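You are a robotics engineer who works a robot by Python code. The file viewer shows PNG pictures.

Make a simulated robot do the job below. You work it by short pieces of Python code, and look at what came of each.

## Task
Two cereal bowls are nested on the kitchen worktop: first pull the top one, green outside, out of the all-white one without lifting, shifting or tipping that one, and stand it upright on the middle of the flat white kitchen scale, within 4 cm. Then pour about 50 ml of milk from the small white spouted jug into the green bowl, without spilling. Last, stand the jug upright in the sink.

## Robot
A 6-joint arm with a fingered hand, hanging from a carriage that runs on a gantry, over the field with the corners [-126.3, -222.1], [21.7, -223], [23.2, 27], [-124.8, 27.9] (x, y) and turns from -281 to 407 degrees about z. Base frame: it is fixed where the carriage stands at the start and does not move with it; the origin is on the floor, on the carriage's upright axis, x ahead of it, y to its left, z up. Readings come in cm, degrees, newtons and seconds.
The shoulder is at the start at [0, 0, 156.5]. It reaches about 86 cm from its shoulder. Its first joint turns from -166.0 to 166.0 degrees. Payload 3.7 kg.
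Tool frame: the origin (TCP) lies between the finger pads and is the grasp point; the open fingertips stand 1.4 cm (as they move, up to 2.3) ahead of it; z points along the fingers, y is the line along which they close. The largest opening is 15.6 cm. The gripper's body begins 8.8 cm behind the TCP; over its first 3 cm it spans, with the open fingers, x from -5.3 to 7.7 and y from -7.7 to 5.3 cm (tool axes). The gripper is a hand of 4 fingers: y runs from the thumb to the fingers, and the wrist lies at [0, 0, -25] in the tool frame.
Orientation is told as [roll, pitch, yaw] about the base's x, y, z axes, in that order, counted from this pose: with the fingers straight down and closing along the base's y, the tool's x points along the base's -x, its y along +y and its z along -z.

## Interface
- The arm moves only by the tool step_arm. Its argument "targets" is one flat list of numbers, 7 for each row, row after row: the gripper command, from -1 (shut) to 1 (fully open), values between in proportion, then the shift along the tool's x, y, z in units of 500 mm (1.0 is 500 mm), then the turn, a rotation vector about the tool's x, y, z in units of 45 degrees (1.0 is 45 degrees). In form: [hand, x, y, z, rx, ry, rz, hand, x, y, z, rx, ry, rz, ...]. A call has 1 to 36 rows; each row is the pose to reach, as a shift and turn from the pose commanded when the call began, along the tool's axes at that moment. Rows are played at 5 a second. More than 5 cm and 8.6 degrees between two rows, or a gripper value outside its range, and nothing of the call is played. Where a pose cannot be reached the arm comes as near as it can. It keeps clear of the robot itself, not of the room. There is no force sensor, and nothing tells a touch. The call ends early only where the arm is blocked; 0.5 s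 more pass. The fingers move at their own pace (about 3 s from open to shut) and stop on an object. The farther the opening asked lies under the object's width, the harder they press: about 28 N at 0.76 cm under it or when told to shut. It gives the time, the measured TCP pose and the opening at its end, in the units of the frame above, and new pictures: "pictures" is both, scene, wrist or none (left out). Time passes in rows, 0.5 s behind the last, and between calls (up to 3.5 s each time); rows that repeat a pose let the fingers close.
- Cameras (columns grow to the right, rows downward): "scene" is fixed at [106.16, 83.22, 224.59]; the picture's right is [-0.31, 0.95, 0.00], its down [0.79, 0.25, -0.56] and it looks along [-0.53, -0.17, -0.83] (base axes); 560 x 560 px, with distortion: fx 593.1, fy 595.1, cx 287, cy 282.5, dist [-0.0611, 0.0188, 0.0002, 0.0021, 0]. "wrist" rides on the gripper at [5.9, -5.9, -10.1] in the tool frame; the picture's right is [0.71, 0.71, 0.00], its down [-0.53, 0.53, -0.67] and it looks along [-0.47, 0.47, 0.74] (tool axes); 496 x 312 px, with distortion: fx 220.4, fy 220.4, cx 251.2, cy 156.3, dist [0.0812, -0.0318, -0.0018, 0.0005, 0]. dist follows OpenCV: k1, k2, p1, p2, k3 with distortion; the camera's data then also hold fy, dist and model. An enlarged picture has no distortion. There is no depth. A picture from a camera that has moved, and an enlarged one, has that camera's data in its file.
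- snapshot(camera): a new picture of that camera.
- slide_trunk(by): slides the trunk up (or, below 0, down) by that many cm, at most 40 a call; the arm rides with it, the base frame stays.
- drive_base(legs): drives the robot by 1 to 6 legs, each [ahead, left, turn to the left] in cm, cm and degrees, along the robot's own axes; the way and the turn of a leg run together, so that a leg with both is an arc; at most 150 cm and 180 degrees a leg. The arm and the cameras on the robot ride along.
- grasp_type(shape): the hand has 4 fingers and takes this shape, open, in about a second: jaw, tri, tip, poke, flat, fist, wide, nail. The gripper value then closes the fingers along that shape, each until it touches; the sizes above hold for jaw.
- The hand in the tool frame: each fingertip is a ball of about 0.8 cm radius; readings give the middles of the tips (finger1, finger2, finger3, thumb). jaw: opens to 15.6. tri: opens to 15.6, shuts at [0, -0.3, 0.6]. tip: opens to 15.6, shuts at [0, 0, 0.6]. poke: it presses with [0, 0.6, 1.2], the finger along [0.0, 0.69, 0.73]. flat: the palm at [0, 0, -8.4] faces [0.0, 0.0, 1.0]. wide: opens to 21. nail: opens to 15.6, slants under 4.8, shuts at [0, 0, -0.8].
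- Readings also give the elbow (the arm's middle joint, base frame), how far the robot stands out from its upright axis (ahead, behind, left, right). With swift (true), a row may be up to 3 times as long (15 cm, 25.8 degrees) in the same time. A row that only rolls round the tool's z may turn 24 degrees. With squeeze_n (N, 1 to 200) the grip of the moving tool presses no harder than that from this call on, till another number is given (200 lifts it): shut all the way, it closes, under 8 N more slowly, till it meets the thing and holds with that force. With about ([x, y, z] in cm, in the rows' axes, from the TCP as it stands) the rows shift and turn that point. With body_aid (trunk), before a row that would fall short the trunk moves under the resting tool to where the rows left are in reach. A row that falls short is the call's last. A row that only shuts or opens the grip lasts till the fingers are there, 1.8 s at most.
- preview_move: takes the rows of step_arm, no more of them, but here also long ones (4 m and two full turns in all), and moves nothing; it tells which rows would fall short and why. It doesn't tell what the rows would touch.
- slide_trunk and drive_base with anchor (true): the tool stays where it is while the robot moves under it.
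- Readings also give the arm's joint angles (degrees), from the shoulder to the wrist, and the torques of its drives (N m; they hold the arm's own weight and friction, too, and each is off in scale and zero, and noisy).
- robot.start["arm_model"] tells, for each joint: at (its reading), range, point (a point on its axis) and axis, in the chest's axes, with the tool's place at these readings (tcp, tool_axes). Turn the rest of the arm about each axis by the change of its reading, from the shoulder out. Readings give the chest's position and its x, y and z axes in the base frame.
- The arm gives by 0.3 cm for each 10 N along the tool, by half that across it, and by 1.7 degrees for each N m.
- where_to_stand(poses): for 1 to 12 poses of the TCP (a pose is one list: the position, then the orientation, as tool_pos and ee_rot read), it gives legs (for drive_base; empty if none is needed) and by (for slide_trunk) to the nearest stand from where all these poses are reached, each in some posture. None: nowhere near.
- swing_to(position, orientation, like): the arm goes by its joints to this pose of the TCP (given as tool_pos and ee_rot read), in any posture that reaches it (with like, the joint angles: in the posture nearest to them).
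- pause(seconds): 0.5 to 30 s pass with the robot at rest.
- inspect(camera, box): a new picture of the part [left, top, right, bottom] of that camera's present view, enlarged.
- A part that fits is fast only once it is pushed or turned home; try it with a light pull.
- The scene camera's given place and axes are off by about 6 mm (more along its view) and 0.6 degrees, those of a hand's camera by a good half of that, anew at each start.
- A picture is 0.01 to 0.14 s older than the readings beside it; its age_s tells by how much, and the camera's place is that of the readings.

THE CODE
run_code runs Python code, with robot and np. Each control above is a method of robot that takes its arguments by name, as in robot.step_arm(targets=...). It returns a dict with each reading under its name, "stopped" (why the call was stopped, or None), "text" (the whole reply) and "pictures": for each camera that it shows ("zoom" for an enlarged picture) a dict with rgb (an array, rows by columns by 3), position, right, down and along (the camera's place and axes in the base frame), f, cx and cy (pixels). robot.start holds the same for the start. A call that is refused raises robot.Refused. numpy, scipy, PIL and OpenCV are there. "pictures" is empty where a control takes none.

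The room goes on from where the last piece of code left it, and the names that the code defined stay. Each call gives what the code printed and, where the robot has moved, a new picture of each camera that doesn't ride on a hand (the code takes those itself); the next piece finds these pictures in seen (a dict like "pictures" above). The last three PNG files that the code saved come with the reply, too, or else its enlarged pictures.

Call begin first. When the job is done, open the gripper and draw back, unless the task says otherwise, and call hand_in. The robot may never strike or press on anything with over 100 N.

Request:
begin()

```text
The code runs in /workdir/runs/start0.
clock: 0.0
tool_pos: [33.84, 27.96, 98.86]
ee_rot: [0.0, 0.0, 0.0]
width: 15.59
shape: jaw
fingertips: [[8.59, 0.05, 0.64], [0.02, 8.6, 0.67], [-8.58, -0.04, 0.61], [0.0, -8.64, 0.63]]
joint angles: [-36.6, 25.3, 0.0, 64.7, -18.6, -90.0, -34.8]
joint torques: [0.61, 11.64, -1.39, 3.88, 0.02, 0.04, 0.03]
elbow: [14.34, 10.45, 127.25]
trunk travel left (down, up): [-63.2, 4.7]
robot x, y, heading: [-0.08, 0.49, -0.0]
stands out: [43.3, 9.4, 37.5, 9.4]
chest position: [-0.02, 0.03, 156.45]
chest axes: [[1.0, 0.0, 0.0], [0.0, 1.0, 0.0], [0.0, 0.0, 1.0]]
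at 0 s; pictures: scene
```

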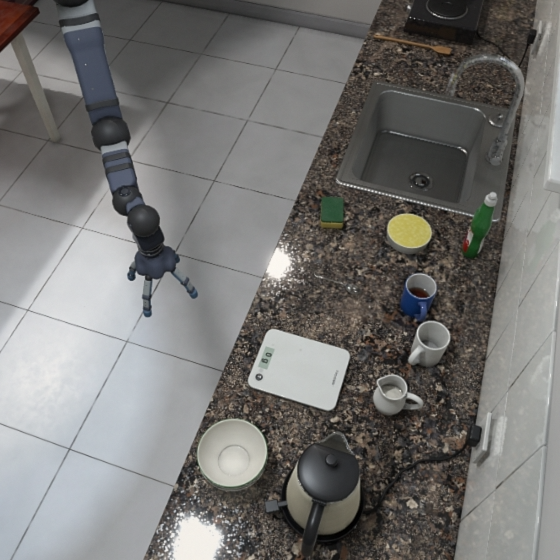

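```python
import json
for k,v in robot.start.items():
    if k!='pictures': print(k, v)
print(robot.start['pictures'].keys())
s=robot.start['pictures']['scene']
print({k:v for k,v in s.items() if k!='rgb'})
z=robot.inspect(camera='scene', box=[170,390,300,520])
z2=robot.inspect(camera='scene', box=[340,300,470,430])
z3=robot.inspect(camera='scene', box=[320,40,540,260])
print({k:v for k,v in z['pictures']['zoom'].items() if k!='rgb'}, z['pictures']['zoom']['rgb'].shape)
```

```text
stopped None
text clock: 0.0
tool_pos: [33.84, 27.96, 98.86]
ee_rot: [0.0, 0.0, 0.0]
width: 15.59
shape: jaw
fingertips: [[8.59, 0.05, 0.64], [0.02, 8.6, 0.67], [-8.58, -0.04, 0.61], [0.0, -8.64, 0.63]]
joint angles: [-36.6, 25.3, 0.0, 64.7, -18.6, -90.0, -34.8]
joint torques: [0.61, 11.64, -1.39, 3.88, 0.02, 0.04, 0.03]
elbow: [14.34, 10.45, 127.25]
trunk travel left (down, up): [-63.2, 4.7]
robot x, y, heading: [-0.08, 0.49, -0.0]
stands out: [43.3, 9.4, 37.5, 9.4]
chest position: [-0.02, 0.03, 156.45]
chest axes: [[1.0, 0.0, 0.0], [0.0, 1.0, 0.0], [0.0, 0.0, 1.0]]
clock 0.0
tool_pos [33.84, 27.96, 98.86]
ee_rot [0.0, 0.0, 0.0]
width 15.59
shape jaw
fingertips [[8.59, 0.05, 0.64], [0.02, 8.6, 0.67], [-8.58, -0.04, 0.61], [0.0, -8.64, 0.63]]
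joint angles [-36.6, 25.3, 0.0, 64.7, -18.6, -90.0, -34.8]
joint torques [0.61, 11.64, -1.39, 3.88, 0.02, 0.04, 0.03]
elbow [14.34, 10.45, 127.25]
trunk travel left (down, up) [-63.2, 4.7]
robot x, y, heading [-0.08, 0.49, -0.0]
stands out [43.3, 9.4, 37.5, 9.4]
chest position [-0.02, 0.03, 156.45]
chest axes [[1.0, 0.0, 0.0], [0.0, 1.0, 0.0], [0.0, 0.0, 1.0]]
arm_model {'at': [-36.56, 25.34, 0.0, 64.65, -18.59, -90.0, -34.85], 'range': [[-164.0, 164.0], [-66.0, 124.0], [0.0, 0.0], [2.0, 147.0], [-84.0, 84.0], [-115.0, 115.0], [-172.0, 172.0]], 'point': [[0.0, 0.0, 9.84], [0.0, 0.0, 0.0], [3.5, 2.6, -9.2], [14.22, 10.54, -29.17], [29.67, 22.01, -32.68], [33.85, 28.01, -32.68], [33.85, 28.01, -39.68]], 'axis': [[0.0, 0.0, -1.0], [0.5957, -0.8032, 0.0], [0.0, 0.0, 0.0], [0.5957, -0.8032, 0.0], [0.0, 0.0, -1.0], [0.8207, -0.5713, 0.0], [0.0, 0.0, -1.0]], 'slides': [False, False, False, False, False, False, False], 'tcp': [33.85, 28.01, -57.71], 'tool_axes': [[-1.0, -0.0001, 0.0], [-0.0001, 1.0, 0.0], [0.0, 0.0, -1.0]]}
dict_keys(['scene', 'wrist'])
{'position': array([106.16,  83.22, 224.59]), 'right': array([-0.3054,  0.9522,  0.    ]), 'down': array([ 0.7911,  0.2537, -0.5566]), 'along': array([-0.53  , -0.1699, -0.8308]), 'f': 593.1, 'cx': 287.0, 'cy': 282.5, 'fy': 595.1, 'dist': array([-0.0611,  0.0188,  0.0002,  0.0021,  0.    ]), 'model': 'radial', 'age_s': 0.076}
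{'position': array([106.16,  83.22, 224.59]), 'right': array([-0.3054,  0.9522,  0.    ]), 'down': array([ 0.7911,  0.2537, -0.5566]), 'along': array([-0.53  , -0.1699, -0.8308]), 'f': 2510.9, 'cx': 503.7, 'cy': -454.5, 'age_s': 0.076} (560, 560, 3)
at 0 s; pictures: 002_zoom.png, 003_zoom.png, 004_zoom.png
```

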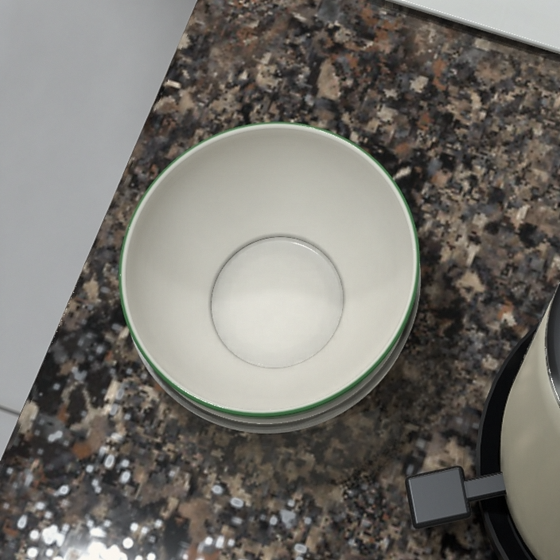

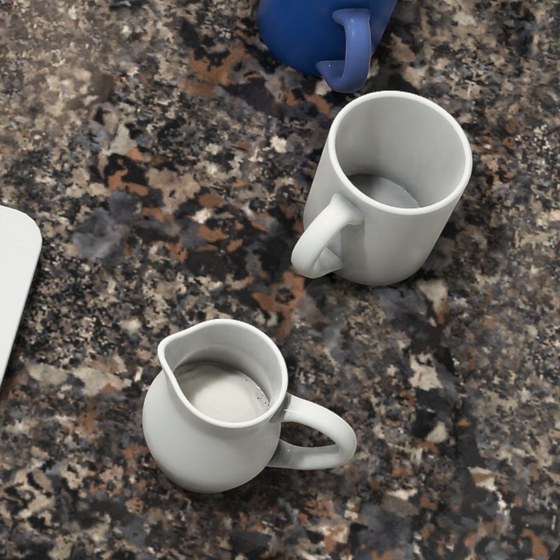

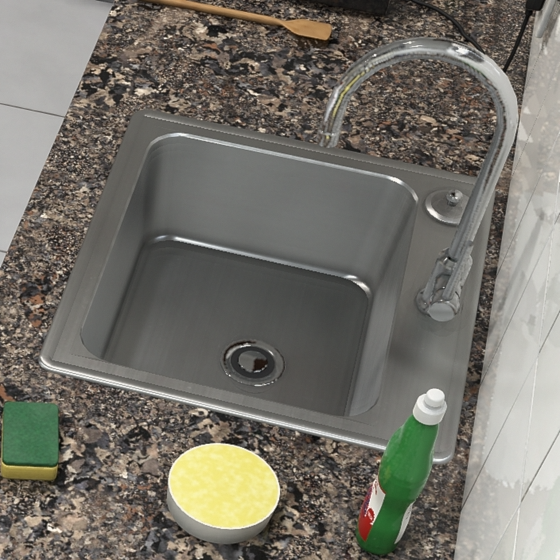

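```python
import cv2
from PIL import Image
from scipy.spatial.transform import Rotation as Ro
np.set_printoptions(precision=2, suppress=True)
def Kmat(c): return np.array([[c['f'],0,c['cx']],[0,c.get('fy',c['f']),c['cy']],[0,0,1.]])
def ray(c,u,v):
    d=c.get('dist',None)
    if d is None: 
        x=(u-c['cx'])/c['f']; y=(v-c['cy'])/c.get('fy',c['f'])
    else:
        x,y=cv2.undistortPointsIter(np.array([[[u,v]]],float),Kmat(c),np.array(d,float),None,None,(cv2.TERM_CRITERIA_COUNT|cv2.TERM_CRITERIA_EPS,100,1e-9))[0,0]
    r=x*np.array(c['right'])+y*np.array(c['down'])+np.array(c['along'])
    return np.array(c['position'],float), r/np.linalg.norm(r)
def bp(c,u,v,z):
    p,r=ray(c,u,v); return p+r*(z-p[2])/r[2]
def proj(c,P):
    P=np.atleast_2d(np.array(P,float))-c['position']
    Q=np.stack([P@c['right'],P@c['down'],P@c['along']],1)
    d=c.get('dist',None)
    if d is None: d=np.zeros(5)
    return cv2.projectPoints(Q,np.zeros(3),np.zeros(3),Kmat(c),np.array(d,float))[0][:,0]
def tri(obs):
    A=np.zeros((3,3));b=np.zeros(3)
    rs=[ray(c,u,v) for c,u,v in obs]
    for p,r in rs:
        M=np.eye(3)-np.outer(r,r);A+=M;b+=M@p
    X=np.linalg.solve(A,b)
    return X,[np.linalg.norm(np.cross(X-p,r)) for p,r in rs]
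def save(c,name,s=2):
    im=Image.fromarray(np.array(c['rgb'] if isinstance(c,dict) else c).astype(np.uint8)); im=im.resize((int(im.width*s),int(im.height*s)),Image.LANCZOS); im.save(name)
S0=robot.start['pictures']['scene']
for H in (75,85,90):
  print(H)
  for n,(u,v,h) in dict(bowl=(233,453,8),scale=(299,369,2),jug=(392,387,9),mug=(433,335,9),blue=(421,285,9),kettle=(330,465,22),sinkA=(337,181,0),sinkB=(372,84,0),sinkC=(497,222,0),drain=(420,182,-16),edge1=(146,556,0),edge2=(380,3,0),wall1=(455,556,0),wall2=(505,230,0)).items():
    print('  ',n,bp(S0,u,v,H+h))
print(proj(S0,[33.84,27.96,98.86]))
save(robot.start['pictures']['wrist'],'w.png')
save(S0,'s.png')
```

```text
75
   bowl [67.01 56.91 83.  ]
   scale [38.01 64.81 77.  ]
   jug [38.82 89.84 84.  ]
   mug [20.63 97.2  84.  ]
   blue [ 5.62 91.09 84.  ]
   kettle [66.92 80.36 97.  ]
   sinkA [-34.34  56.2   75.  ]
   sinkB [-89.    55.81  75.  ]
   sinkC [-32.98 110.91  75.  ]
   drain [-58.62  83.51  59.  ]
   edge1 [94.3  44.54 75.  ]
   edge2 [-146.41   46.24   75.  ]
   wall1 [ 72.07 113.64  75.  ]
   wall2 [-30.39 113.79  75.  ]
85
   bowl [69.78 58.77 93.  ]
   scale [42.62 66.06 87.  ]
   jug [43.61 89.37 94.  ]
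   mug [26.72 96.21 94.  ]
   blue [12.77 90.53 94.  ]
   kettle [ 70.    80.59 107.  ]
   sinkA [-24.95  58.    85.  ]
   sinkB [-75.95  57.64  85.  ]
   sinkC [-23.67 109.06  85.  ]
   drain [-48.67  83.49  69.  ]
   edge1 [95.1  47.12 85.  ]
   edge2 [-129.52   48.71   85.  ]
   wall1 [ 74.35 111.61  85.  ]
   wall2 [-21.26 111.75  85.  ]
90
   bowl [71.16 59.7  98.  ]
   scale [44.93 66.68 92.  ]
   jug [46.01 89.13 99.  ]
   mug [29.76 95.71 99.  ]
   blue [16.35 90.25 99.  ]
   kettle [ 71.54  80.7  112.  ]
   sinkA [-20.25  58.91  90.  ]
   sinkB [-69.43  58.56  90.  ]
   sinkC [-19.02 108.13  90.  ]
   drain [-43.69  83.48  74.  ]
   edge1 [95.49 48.42 90.  ]
   edge2 [-121.08   49.95   90.  ]
   wall1 [ 75.49 110.59  90.  ]
   wall2 [-16.7  110.73  90.  ]
[[168.44 277.63]]
at 0 s; pictures: w.png, s.png
```

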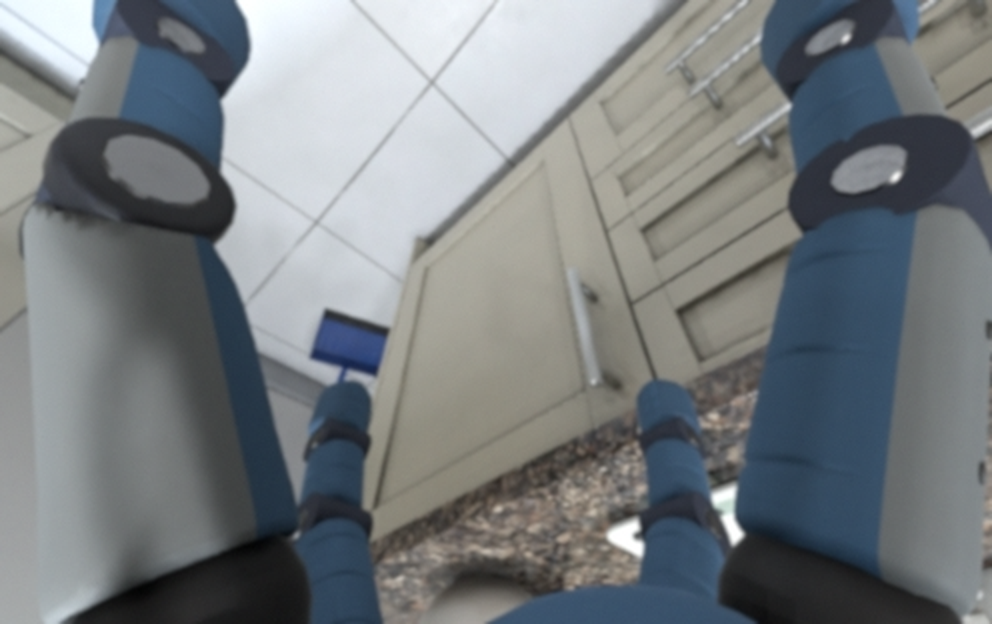

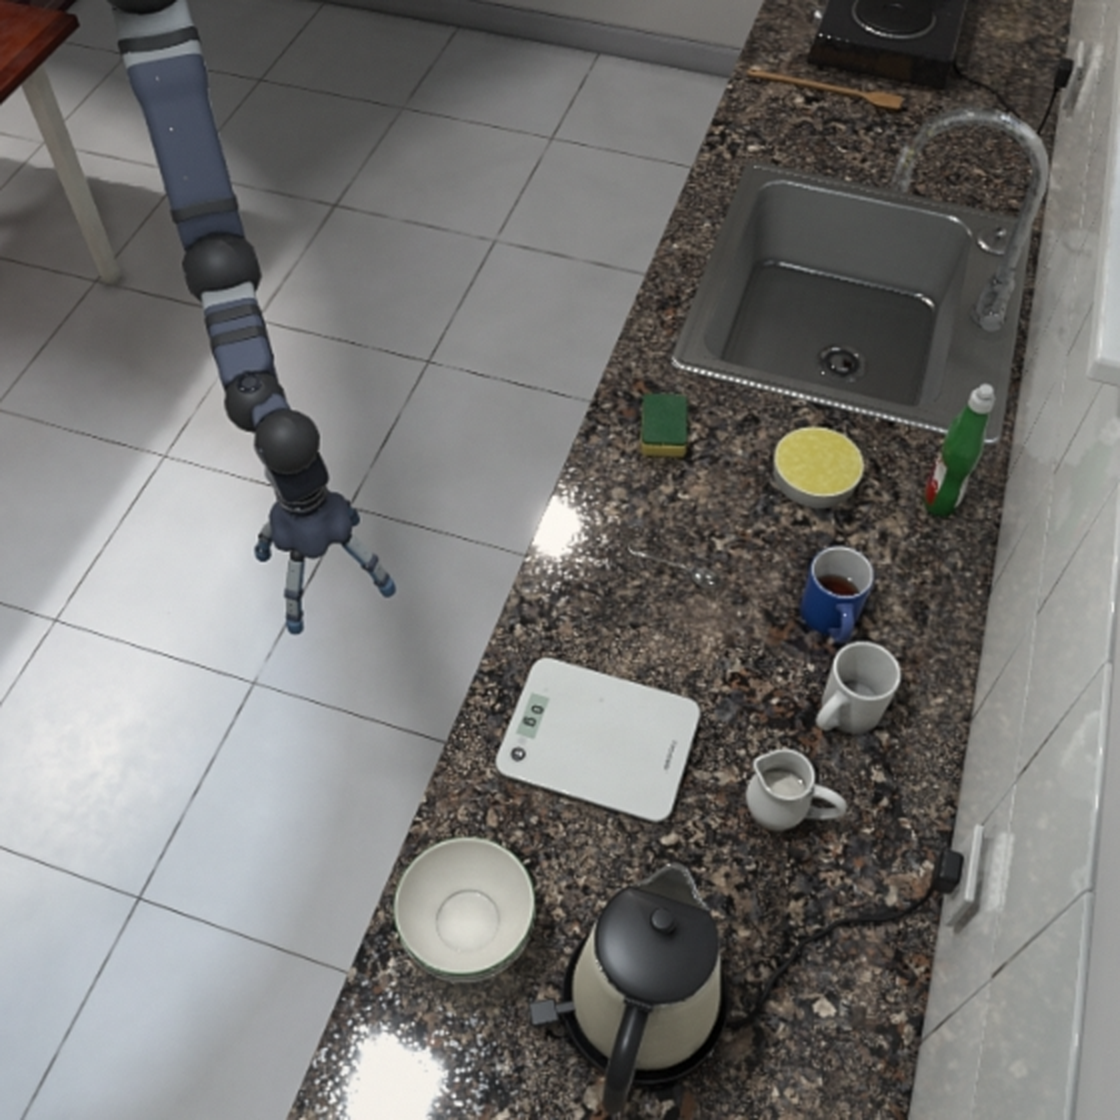

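```python
R0=np.diag([-1.,1,-1])
def rpy2R(a): return Ro.from_euler('xyz',a,degrees=True).as_matrix()@R0
def R2rpy(R): return Ro.from_matrix(R@R0.T).as_euler('xyz',degrees=True)
ST={'p':np.array(robot.start['tool_pos']),'R':rpy2R(robot.start['ee_rot']),'g':1.0,'last':robot.start}
def upd(r,sync=True):
    ST['last']=r
    if sync:
        ST['p']=np.array(r['tool_pos'],float); ST['R']=rpy2R(r['ee_rot'])
    return r
def brief(r):
    print('t',r['clock'],'pos',r['tool_pos'],'rot',r['ee_rot'],'w',r['width'],'stop',r['stopped'],'\n  q',r['joint angles'],'tq',r['joint torques'],'\n  base',r['robot x, y, heading'],'chest',r['chest position'],'elbow',r['elbow'])
for sh in ['tri','tip','nail','wide','jaw']:
    r=upd(robot.grasp_type(shape=sh))
    print(sh,r['width'],r['fingertips'])
    for g in (0.0,-0.6,-1.0):
        r=robot.step_arm(targets=[g,0,0,0,0,0,0]*3)
        print('   ',g,r['width'],r['fingertips'],r['clock'])
    r=robot.step_arm(targets=[1,0,0,0,0,0,0]*3)
print(r['text'])
```

```text
tri 15.59 [[8.59, 0.05, 0.64], [0.02, 8.6, 0.67], [-8.58, -0.04, 0.61], [0.0, -8.64, 0.63]]
    0.0 7.79 [[4.8, -0.09, 0.61], [0.03, 4.68, 0.62], [-4.74, 0.04, 0.6], [-0.06, -4.7, 0.58]] 3.5
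    -0.6 3.19 [[2.27, 0.01, 0.6], [0.02, 2.28, 0.64], [-2.29, 0.02, 0.58], [-0.02, -2.44, 0.68]] 5.2
    -1.0 0.0 [[0.75, -0.02, 0.72], [-0.01, 0.69, 0.68], [-0.57, 0.05, 0.72], [-0.01, -0.65, 0.63]] 7.3
tip 15.61 [[11.11, 0.03, -0.95], [0.03, 8.5, 0.65], [-11.14, -0.01, -0.88], [0.01, -8.57, 0.58]]
    0.0 7.87 [[11.28, 0.05, -0.87], [-0.04, 4.67, 0.66], [-11.43, 0.02, -1.1], [0.04, -4.72, 0.63]] 12.6
    -0.6 3.3 [[11.15, -0.05, -0.91], [-0.03, 2.4, 0.58], [-11.59, -0.01, -1.17], [-0.05, -2.39, 0.59]] 14.8
    -1.0 0.0 [[10.42, 0.03, -0.3], [-0.02, 0.53, 0.61], [-10.33, 0.04, -0.27], [0.0, -0.46, 0.52]] 17.1
nail 15.44 [[11.32, 0.07, -1.0], [-0.06, 8.64, 0.63], [-11.47, 0.01, -1.08], [0.07, -8.63, 0.58]]
    0.0 7.77 [[11.32, 0.07, -1.0], [-0.01, 4.69, 0.6], [-11.48, -0.04, -1.18], [0.01, -4.67, 0.6]] 22.2
    -0.6 3.03 [[11.02, 0.06, -0.77], [-0.05, 2.31, -0.72], [-11.48, 0.0, -1.13], [0.03, -2.4, -0.79]] 24.1
    -1.0 0.0 [[10.36, -0.02, -0.19], [-0.05, 0.63, -0.93], [-10.54, 0.0, -0.32], [0.02, -0.32, -0.92]] 26.2
wide 20.91 [[11.3, -0.06, -1.11], [0.01, 11.21, -1.01], [-11.37, 0.01, -1.11], [0.02, -11.34, -1.29]]
    0.0 10.47 [[5.95, 0.05, 0.6], [0.03, 5.99, 0.61], [-6.01, 0.01, 0.64], [-0.02, -6.04, 0.59]] 31.6
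    -0.6 4.23 [[2.79, 0.04, 0.61], [-0.01, 2.85, 0.61], [-2.81, 0.06, 0.64], [0.02, -2.92, 0.6]] 33.8
    -1.0 0.0 [[0.78, 0.13, 0.77], [-0.17, 0.78, 0.67], [-0.77, 0.06, 0.63], [0.03, -0.52, 0.66]] 36.2
jaw 15.58 [[8.77, 0.02, 0.63], [0.04, 8.68, 0.56], [-8.67, 0.02, 0.6], [0.06, -8.69, 0.62]]
    0.0 7.76 [[4.73, -0.04, 0.59], [-0.01, 4.64, 0.72], [-4.67, -0.03, 0.52], [-0.03, -4.69, 0.58]] 41.5
    -0.6 3.11 [[2.37, 0.0, 0.54], [-0.01, 2.33, 0.63], [-2.33, 0.05, 0.58], [0.06, -2.45, 0.71]] 43.5
    -1.0 0.0 [[0.72, 0.01, 0.72], [-0.04, 0.68, 0.74], [-0.68, 0.06, 0.69], [0.04, -0.64, 0.56]] 45.5
clock: 47.0
tool_pos: [33.84, 27.96, 98.86]
ee_rot: [0.0, 0.0, 0.0]
width: 15.57
shape: jaw
fingertips: [[8.67, 0.02, 0.59], [0.01, 8.63, 0.64], [-8.58, -0.05, 0.58], [0.0, -8.6, 0.55]]
joint angles: [-36.6, 25.3, 0.0, 64.7, -18.6, -90.0, -34.8]
joint torques: [0.78, 11.42, -1.53, 3.79, 0.06, 0.04, 0.02]
elbow: [14.34, 10.45, 127.25]
joints allow a turn about the tool's z of: [240.0, -140.0]
trunk travel left (down, up): [-63.2, 4.7]
robot x, y, heading: [-0.08, 0.49, -0.0]
stands out: [43.3, 9.4, 37.5, 9.4]
chest position: [-0.02, 0.03, 156.45]
chest axes: [[1.0, 0.0, 0.0], [0.0, 1.0, 0.0], [0.0, 0.0, 1.0]]
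at 47 s; pictures: scene
```

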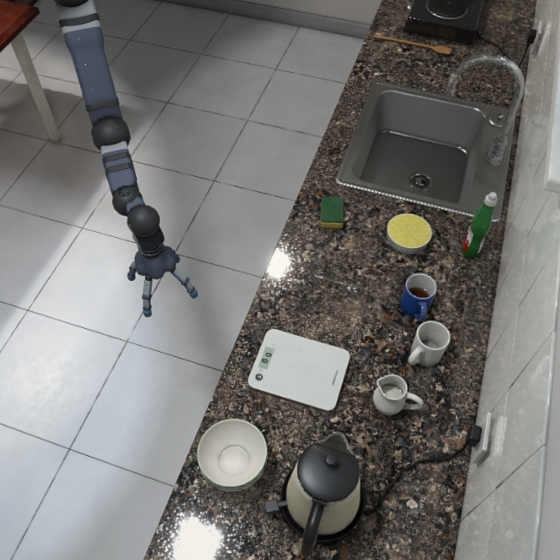

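```python
from scipy.optimize import least_squares
from scipy.spatial.transform import Slerp
AM=robot.start['arm_model']
JI=[0,1,3,4,5,6]
def fk(q,chest=(0,0,156.45),head=0,pts=False):
    R=np.eye(3);t=np.zeros(3);P=[]
    for i in range(7):
        a=np.array(AM['axis'][i],float);p=np.array(AM['point'][i],float)
        P.append(R@p+t)
        if i==2: continue
        Ri=Ro.from_rotvec(a/np.linalg.norm(a)*np.radians(q[i]-AM['at'][i])).as_matrix()
        t=R@(p-Ri@p)+t;R=R@Ri
    H=Ro.from_euler('z',head,degrees=True).as_matrix();c=np.array(chest,float)
    pos=H@(R@np.array(AM['tcp'])+t)+c; Rt=H@R@np.array(AM['tool_axes']).T
    if pts: return pos,Rt,np.array([H@x+c for x in P])
    return pos,Rt
LO=np.array([AM['range'][i][0] for i in JI]);HI=np.array([AM['range'][i][1] for i in JI])
def full(x):
    q=np.zeros(7);q[JI]=x;return q
def ik(p,R,chest,head=0,q0=None):
    if q0 is None:q0=ST['last']['joint angles']
    def f(x):
        pp,RR=fk(full(x),chest,head)
        return np.r_[pp-p,Ro.from_matrix(RR@R.T).as_rotvec()*30]
    s=least_squares(f,np.clip(np.array(q0,float)[JI],LO+.01,HI-.01),bounds=(LO,HI),max_nfev=100)
    return full(s.x),np.linalg.norm(s.fun)
def rows_for(way,g=None):
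    p0,Rr=ST['p'],ST['R'];out=[]
    for w in way:
        p,R=w[0],w[1];gg=w[2] if len(w)>2 else (ST['g'] if g is None else g)
        out+= [float(gg)]+list(Rr.T@(np.array(p)-p0)/50)+list(np.degrees(Ro.from_matrix(Rr.T@R).as_rotvec())/45)
    return [float(x) for x in out]
def play(way,pictures=None,quiet=False,**kw):
    r=None
    for i in range(0,len(way),36):
        ch=way[i:i+36]
        a=dict(targets=rows_for(ch),**kw)
        if pictures and i+36>=len(way): a['pictures']=pictures
        r=robot.step_arm(**a)
        ST['last']=r
        ST['p']=np.array(ch[-1][0],float);ST['R']=ch[-1][1]
        if len(ch[-1])>2: ST['g']=ch[-1][2]
        e=np.linalg.norm(np.array(r['tool_pos'])-ST['p']); ea=np.degrees(Ro.from_matrix(rpy2R(r['ee_rot'])@ST['R'].T).magnitude())
        if r['stopped'] or e>1.0 or ea>4:
            print('!!! stopped/short',r['stopped'],e,ea);print(r['text']);upd(r);raise RuntimeError('short')
    if not quiet: brief(r); print('  err',np.array(r['tool_pos'])-ST['p'],round(ea,2))
    return r
def line(p0,Ra,p1,Rb,ds=2.5,da=5,g=None,smooth=False):
    p0=np.array(p0,float);p1=np.array(p1,float)
    ang=np.degrees(Ro.from_matrix(Ra.T@Rb).magnitude())
    n=max(np.linalg.norm(p1-p0)/ds,ang/da)
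    if smooth: n*=1.57
    n=int(max(1,np.ceil(n)))
    sl=Slerp([0,1],Ro.from_matrix([Ra,Rb]))
    g=ST['g'] if g is None else g
    ts=[(i+1)/n for i in range(n)]
    if smooth: ts=[0.5-0.5*np.cos(np.pi*t) for t in ts]
    return [(p0+(p1-p0)*t,sl([min(1,t)]).as_matrix()[0],g) for t in ts]
def move(p=None,R=None,g=None,ds=2.5,da=5,smooth=False,**kw):
    p=ST['p'] if p is None else np.array(p,float)
    R=ST['R'] if R is None else (rpy2R(R) if np.ndim(R)==1 else R)
    return play(line(ST['p'],ST['R'],p,R,ds,da,g,smooth),**kw)
def grip(g,n=3,**kw): return play([(ST['p'],ST['R'],g)]*n,**kw)
def gw(w,mx=15.6): return 2*w/mx-1
def snap(c='wrist'): return robot.snapshot(camera=c)['pictures'][c]
def zoom(c,box): return robot.inspect(camera=c,box=[int(b) for b in box])['pictures']['zoom']
print(fk(ST['last']['joint angles'],pts=True))
for z in (140,150,160,170): print(bp(S0,546,188,z),bp(S0,556,60,z))
ST['g']=1.0
move([33.84,27.96,118])
W1=snap();save(W1,'w.png')
print({k:v for k,v in W1.items() if k!='rgb'})
```

```text
(array([33.78, 28.  , 98.69]), array([[-1., -0., -0.],
       [-0.,  1., -0.],
       [ 0., -0., -1.]]), array([[  0.  ,   0.  , 166.29],
       [  0.  ,   0.  , 156.45],
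       [  3.49,   2.6 , 147.25],
       [ 14.2 ,  10.54, 127.27],
       [ 29.63,  22.02, 123.73],
       [ 33.81,  28.02, 123.72],
       [ 33.8 ,  28.01, 116.72]]))
[ 15.83 107.09 140.  ] [-26.68 106.79 140.  ]
[ 26.51 104.27 150.  ] [-10.97 104.   150.  ]
[ 37.19 101.45 160.  ] [  4.73 101.21 160.  ]
[ 47.87  98.63 170.  ] [ 20.43  98.43 170.  ]
!!! stopped/short None 6.9803223421271925 0.0
clock: 48.6
tool_pos: [33.87, 28.02, 111.02]
ee_rot: [0.0, 0.0, 0.0]
width: 15.57
shape: jaw
fingertips: [[8.67, 0.02, 0.59], [0.01, 8.63, 0.64], [-8.58, -0.05, 0.58], [0.0, -8.6, 0.55]]
joint angles: [-39.7, 26.8, 0.0, 88.4, 0.0, -115.1, -50.3]
joint torques: [0.59, 12.17, -1.27, 3.61, 0.14, 0.14, 0.0]
elbow: [13.98, 11.61, 127.85]
out of reach, approached as far as the arm can: row 6 (row 6: joint 5 at its end (1 is at the shoulder); short by 2.2 cm and 0.0 degrees)
joints allow a turn about the tool's z of: [220.0, -120.0]
trunk travel left (down, up): [-63.2, 4.7]
robot x, y, heading: [-0.08, 0.49, -0.0]
stands out: [43.3, 9.4, 37.6, 9.4]
chest position: [-0.02, 0.03, 156.48]
chest axes: [[1.0, 0.0, 0.0], [0.0, 1.0, 0.0], [0.0, 0.0, 1.0]]
Traceback (most recent call last):
  File "code4", line 71, in <module>
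    move([33.84,27.96,118])
    ~~~~^^^^^^^^^^^^^^^^^^^
  File "code4", line 63, in move
    return play(line(ST['p'],ST['R'],p,R,ds,da,g,smooth),**kw)
  File "code4", line 46, in play
    print('!!! stopped/short',r['stopped'],e,ea);print(r['text']);upd(r);raise RuntimeError('short')
                                                                         ^^^^^^^^^^^^^^^^^^^^^^^^^^^
RuntimeError: short
at 49 s; pictures: scene
```

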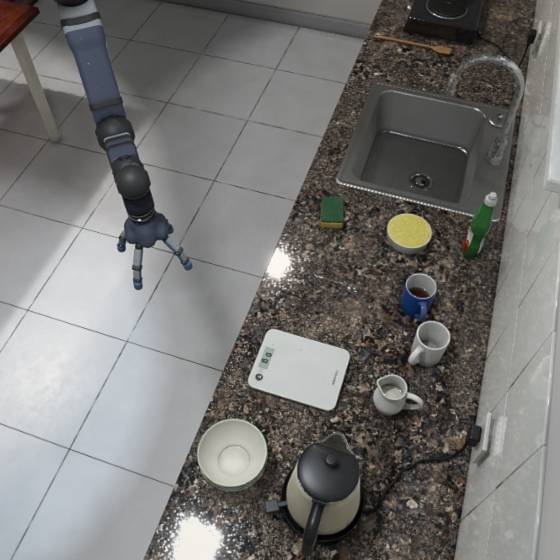

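```python
def check(way,chest=None,head=None,q0=None,verbose=True):
    L=ST['last']
    chest=L['chest position'] if chest is None else chest
    if head is None: head=np.degrees(np.arctan2(L['chest axes'][0][1],L['chest axes'][0][0]))
    q=L['joint angles'] if q0 is None else q0
    Q=[];worst=0
    for w in way:
        q,e=ik(w[0],w[1],chest,head,q);Q.append(q);worst=max(worst,e)
    Q=np.array(Q)
    if verbose: print('ik worst',round(worst,2),'qmin',Q.min(0),'qmax',Q.max(0),'maxstep',np.abs(np.diff(Q,axis=0)).max() if len(Q)>1 else 0)
    return worst,Q
_move=move
def move(p=None,R=None,g=None,ds=2.5,da=5,smooth=False,force=False,**kw):
    p=ST['p'] if p is None else np.array(p,float)
    R=ST['R'] if R is None else (rpy2R(R) if np.ndim(R)==1 else R)
    way=line(ST['p'],ST['R'],p,R,ds,da,g,smooth)
    w,Q=check(way,verbose=False)
    if w>0.3 and not force:
        check(way);raise RuntimeError('my IK says unreachable')
    return play(way,**kw)
move([33.84,27.96,109])
upd(robot.grasp_type(shape='wide'),sync=False)
W1=snap();save(W1,'w1.png')
r=upd(robot.drive_base(legs=[[20,0,0]]));brief(r)
W2=snap();save(W2,'w2.png')
r=upd(robot.drive_base(legs=[[1.5,15,0]]));brief(r)
W3=snap();save(W3,'w3.png')
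```

```text
t 49.2 pos [33.58, 28.05, 109.0] rot [0.0, 0.0, 0.0] w 15.57 stop None 
  q [-39.8, 25.8, 0.0, 85.7, 0.0, -111.5, -50.2] tq [1.15, 11.51, -1.35, 3.24, -0.01, 0.06, -0.03] 
  base [-0.08, 0.49, -0.0] chest [-0.02, 0.03, 156.49] elbow [13.74, 11.68, 127.34]
  err [-0.26  0.09  0.  ] 0.0
t 51.8 pos [53.94, 28.18, 108.91] rot [0.0, 0.0, 0.1] w 20.98 stop None 
  q [-39.8, 25.7, 0.0, 85.6, 0.0, -111.4, -50.2] tq [0.66, 10.94, -1.26, 3.93, -0.03, 0.11, 0.06] 
  base [20.33, -0.09, 0.0] chest [20.24, -0.09, 156.58] elbow [34.0, 11.55, 127.49]
t 53.4 pos [55.39, 43.15, 108.89] rot [0.0, 0.0, 0.3] w 20.98 stop None 
  q [-39.8, 25.7, 0.0, 85.6, 0.0, -111.4, -50.2] tq [0.63, 11.61, -1.41, 3.9, 0.19, 0.06, -0.06] 
  base [21.62, 14.9, 0.1] chest [21.73, 15.07, 156.52] elbow [35.5, 26.4, 127.53]
at 53 s; pictures: scene, w1.png, w2.png, w3.png
```

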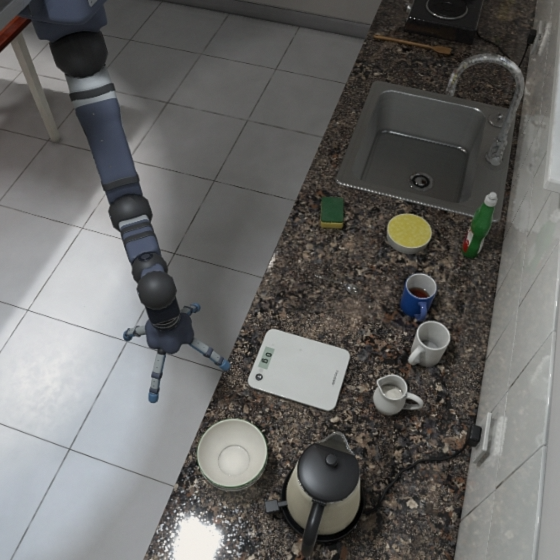

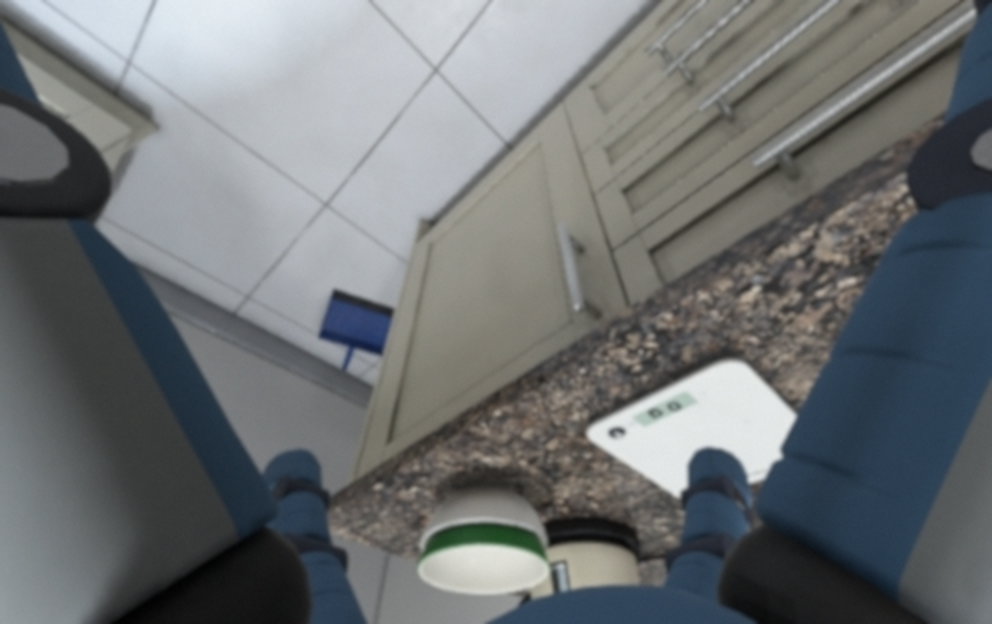

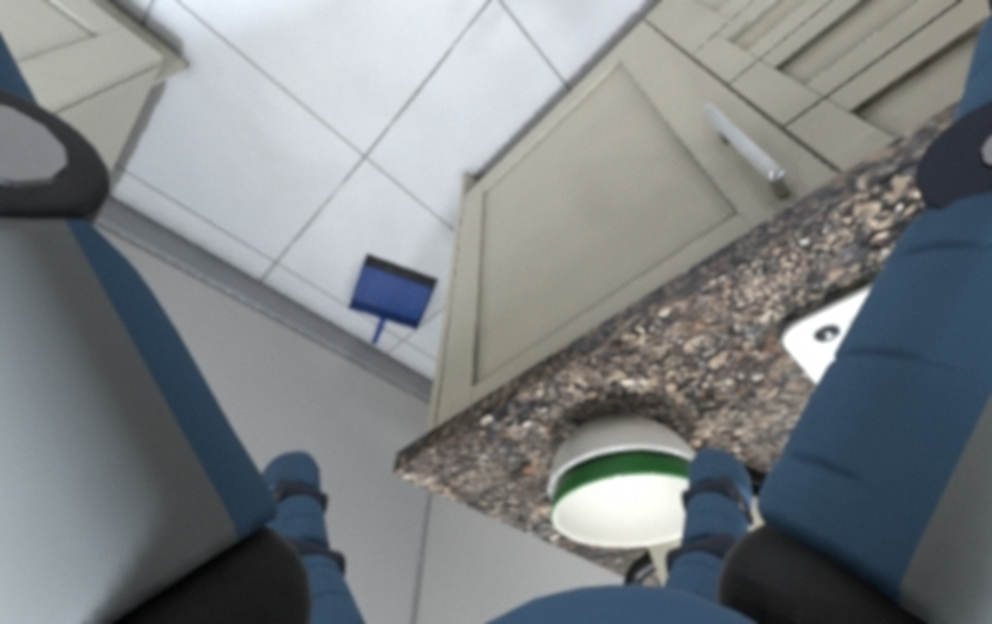

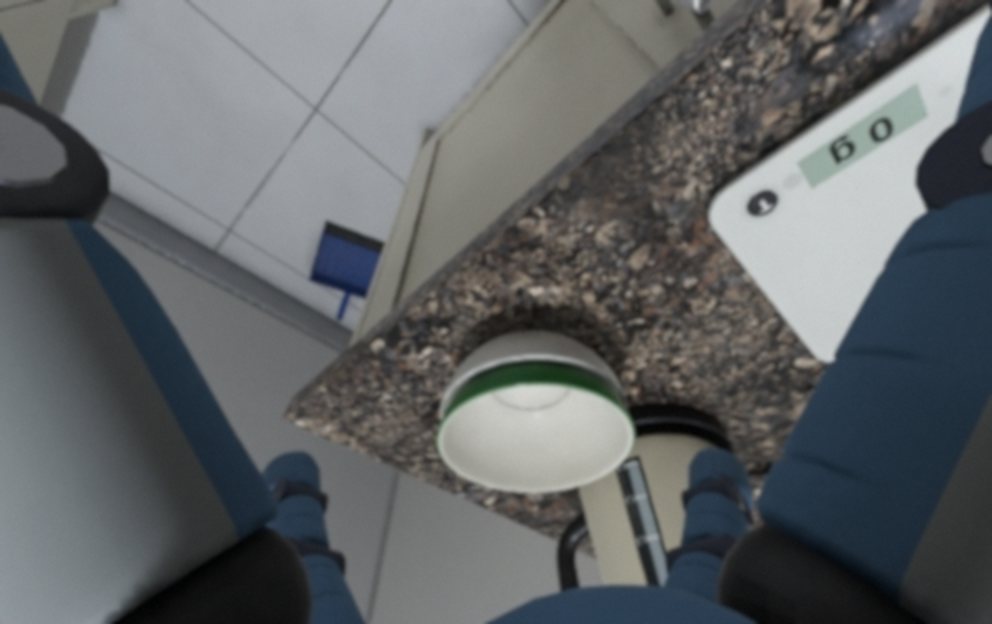

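```python
h=lambda x:(x+.5)/2-.5
print(tri([(W1,h(617),h(432)),(W2,h(826),h(335)),(W3,h(762),h(203))]))
print(tri([(W1,h(617),h(432)),(W2,h(826),h(335)),(W3,h(762),h(203)),(S0,h(517),h(754))]))
Zb_s=z['pictures']['zoom']; Zj_s=z2['pictures']['zoom']; Zk_s=z3['pictures']['zoom']
Z3=zoom('wrist',[205,150,330,260]); print(Z3['rgb'].shape)
save(Z3,'a.png',2)
Zs=zoom('scene',[240,310,360,430]); save(Zs,'b.png',2)
```

```text
(array([47.76, 58.98, 92.91]), [np.float64(0.11669729751707342), np.float64(0.11502112848224054), np.float64(0.13772997409469362)])
(array([48.34, 58.65, 92.78]), [np.float64(0.7861987281045056), np.float64(0.5903566198347561), np.float64(0.6225710145308936), np.float64(1.9549167527230067)])
Traceback (most recent call last):
  File "code6", line 5, in <module>
    Zb_s=z['pictures']['zoom']; Zj_s=z2['pictures']['zoom']; Zk_s=z3['pictures']['zoom']
         ~^^^^^^^^^^^^
TypeError: 'int' object is not subscriptable
at 53 s; pictures: none, as the robot has not moved
```

```python
Z3=zoom('wrist',[205,150,330,260]); print(Z3['rgb'].shape,{k:v for k,v in Z3.items() if k!='rgb'})
save(Z3,'a.png',2)
Zs=zoom('scene',[240,310,360,430]); save(Zs,'b.png',2)
Zh=zoom('scene',[110,280,240,410]); save(Zh,'c.png',2)
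L=ST['last']; tips=np.array(L['tool_pos'])+np.array(L['fingertips'])@rpy2R(L['ee_rot']).T
print(tips, proj(Zh,tips)*2)
```

```text
(312, 496, 3) {'position': array([ 49.51,  37.23, 119.05]), 'right': array([-0.71,  0.7 , -0.  ]), 'down': array([0.52, 0.53, 0.67]), 'along': array([ 0.47,  0.47, -0.74]), 'f': 632.6, 'cx': 202.1, 'cy': 18.0, 'age_s': 0.053}
[[ 43.92  43.07 110.09]
 [ 55.26  54.56 109.98]
 [ 66.83  43.1  110.15]
 [ 55.47  31.82 110.21]] [[ 801.23  186.7 ]
 [1053.39  670.67]
 [ 443.66  946.05]
 [ 228.02  431.89]]
at 53 s; pictures: a.png, b.png, c.png
```

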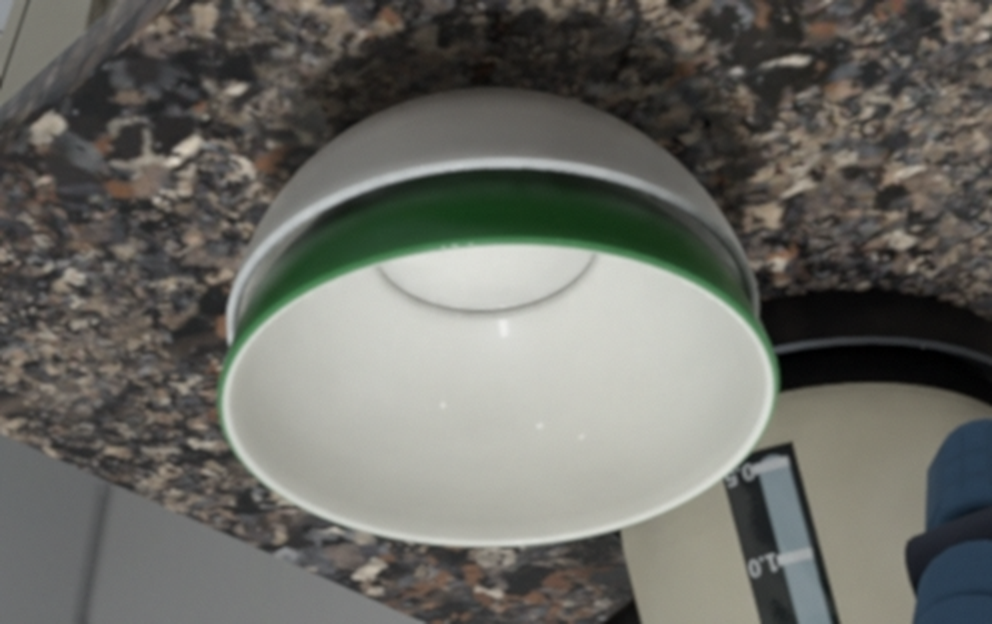

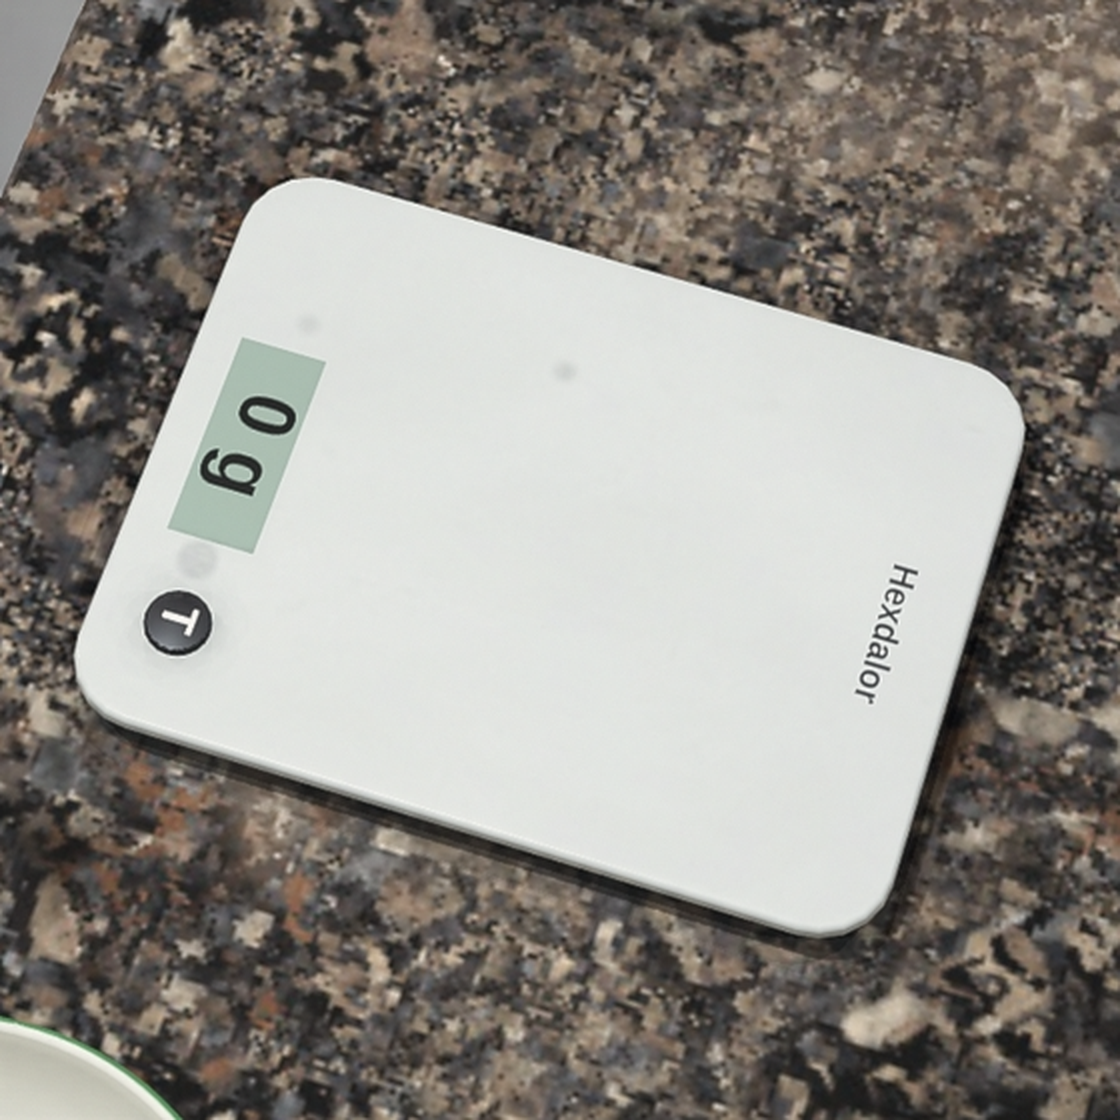

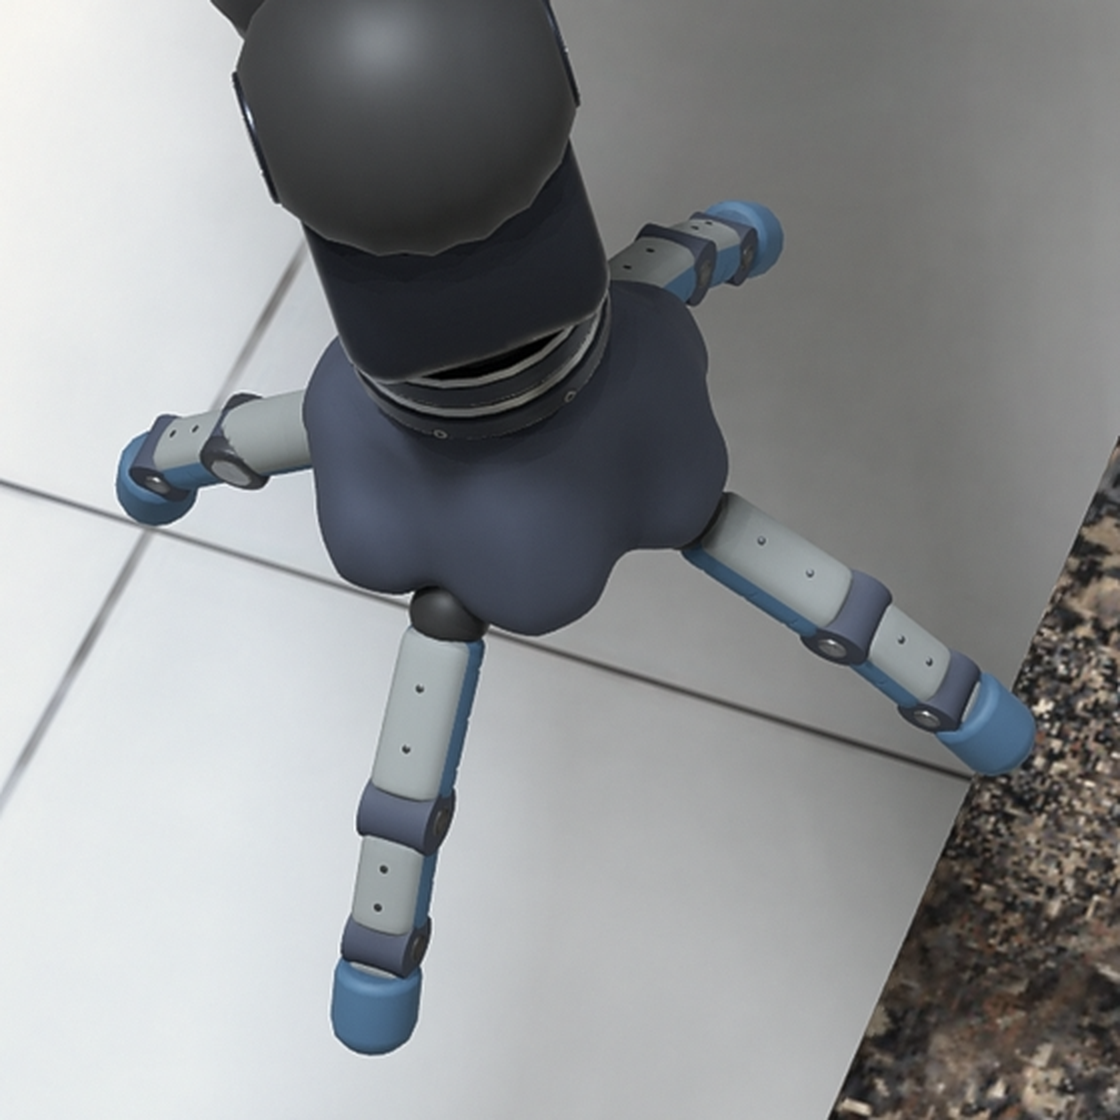

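```python
CAL=[]
def tipsW():
    L=ST['last'];return np.array(L['tool_pos'])+np.array(L['fingertips'])@rpy2R(L['ee_rot']).T
CAL.append(dict(Z=Zh,tips=tips,obs=[(742,240),(993,730),(375,1010),(158,483)]))
WV=[dict(c=W1),dict(c=W2),dict(c=W3),dict(c=Z3)]
r=upd(robot.drive_base(legs=[[0.8,11.3,0]]));brief(r)
W4=snap();save(W4,'w1.png');WV.append(dict(c=W4))
Z4=zoom('wrist',[110,80,310,230]);WV.append(dict(c=Z4));save(Z4,'w2.png')
move([45,58,110],[15,0,30])
W5=snap();save(W5,'w3.png');WV.append(dict(c=W5))
```

```text
t 54.8 pos [56.25, 54.69, 108.95] rot [0.0, 0.0, 0.3] w 20.98 stop None 
  q [-39.8, 25.7, 0.0, 85.6, 0.0, -111.4, -50.2] tq [0.55, 11.42, -1.53, 3.92, 0.14, 0.07, -0.02] 
  base [22.52, 26.69, 0.1] chest [22.51, 26.53, 156.56] elbow [36.02, 38.07, 127.34]
ik worst 0.97 qmin [ -51.79   14.71    0.     89.4     5.21 -115.    -97.47] qmax [ -41.22   23.75    0.    103.4    32.94 -112.35  -57.88] maxstep 7.075552678564698
Traceback (most recent call last):
  File "code8", line 10, in <module>
    move([45,58,110],[15,0,30])
    ~~~~^^^^^^^^^^^^^^^^^^^^^^^
  File "code5", line 20, in move
    check(way);raise RuntimeError('my IK says unreachable')
               ^^^^^^^^^^^^^^^^^^^^^^^^^^^^^^^^^^^^^^^^^^^^
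RuntimeError: my IK says unreachable
at 55 s; pictures: scene, w1.png, w2.png
```

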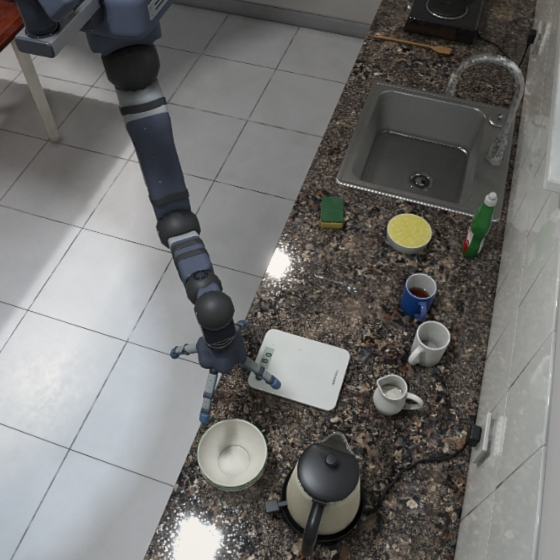

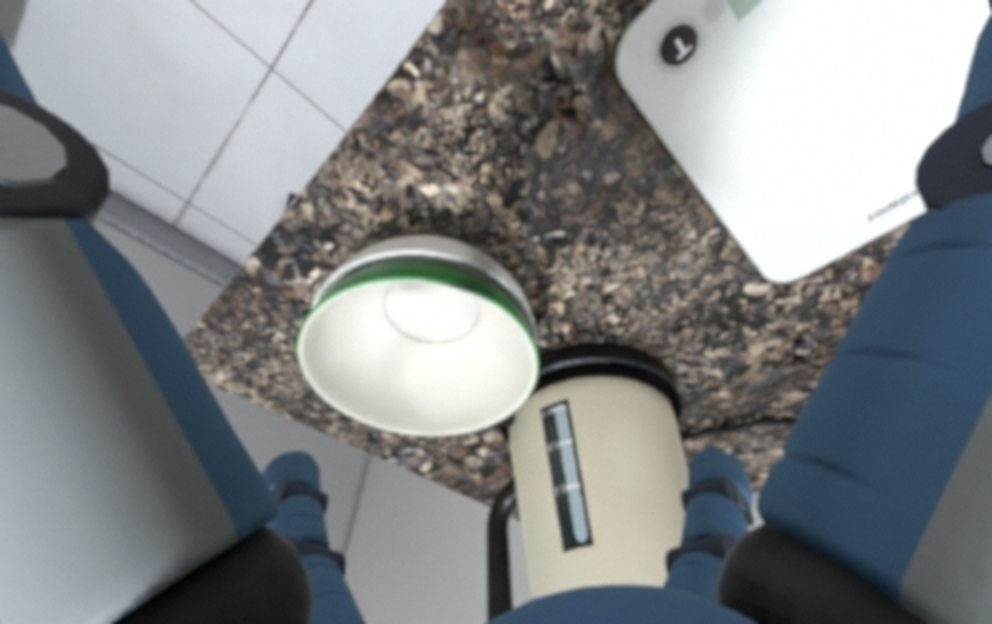

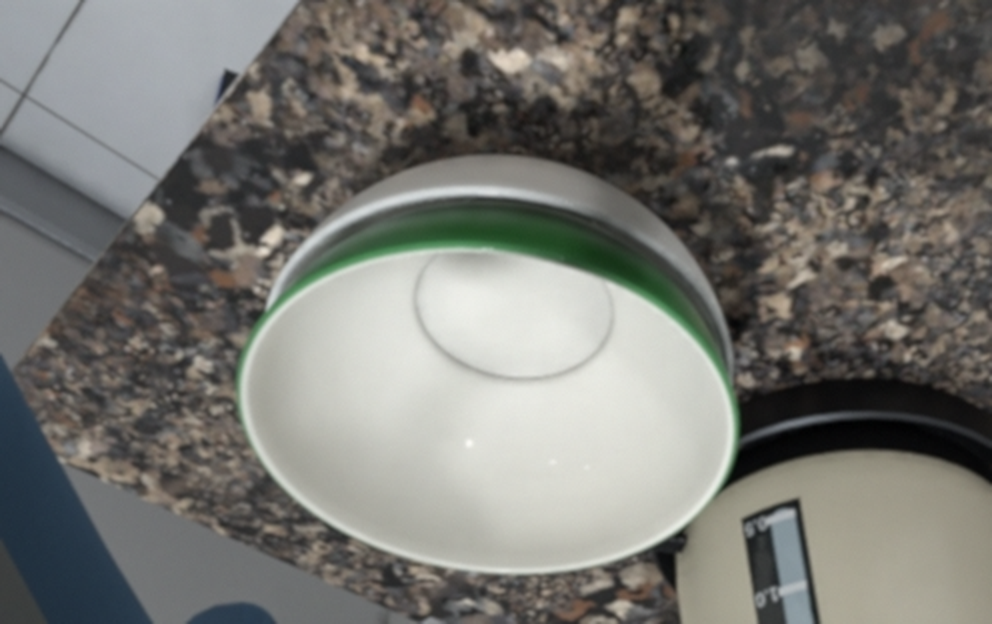

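```python
move([46,66,109],[10,0,20])
W5=snap();save(W5,'w1.png');WV.append(dict(c=W5))
Zh=zoom('scene',[230,260,370,400]); save(Zh,'c.png',2); CAL.append(dict(Z=Zh,tips=tipsW()));print(proj(Zh,tipsW())*2)
pj=proj(W5,[44,88,95])[0];print(pj)
Z5=zoom('wrist',[pj[0]-70,pj[1]-55,pj[0]+70,min(311,pj[1]+45)]);save(Z5,'w2.png');WV.append(dict(c=Z5))
```

```text
t 56.6 pos [45.91, 66.3, 109.12] rot [9.7, 0.1, 19.9] w 20.98 stop None 
  q [-59.2, 25.7, 0.0, 85.9, 26.3, -107.0, -75.2] tq [0.83, 11.88, -1.48, 3.54, -0.06, 0.0, 0.0] 
  base [22.52, 26.74, 0.1] chest [22.56, 26.62, 156.52] elbow [31.81, 41.95, 127.24]
  err [-0.09  0.3   0.12] 0.33
[[513.73 254.73]
 [947.81 558.05]
 [548.31 991.87]
 [128.2  650.79]]
[304.72 158.47]
at 57 s; pictures: scene, w1.png, c.png, w2.png
```

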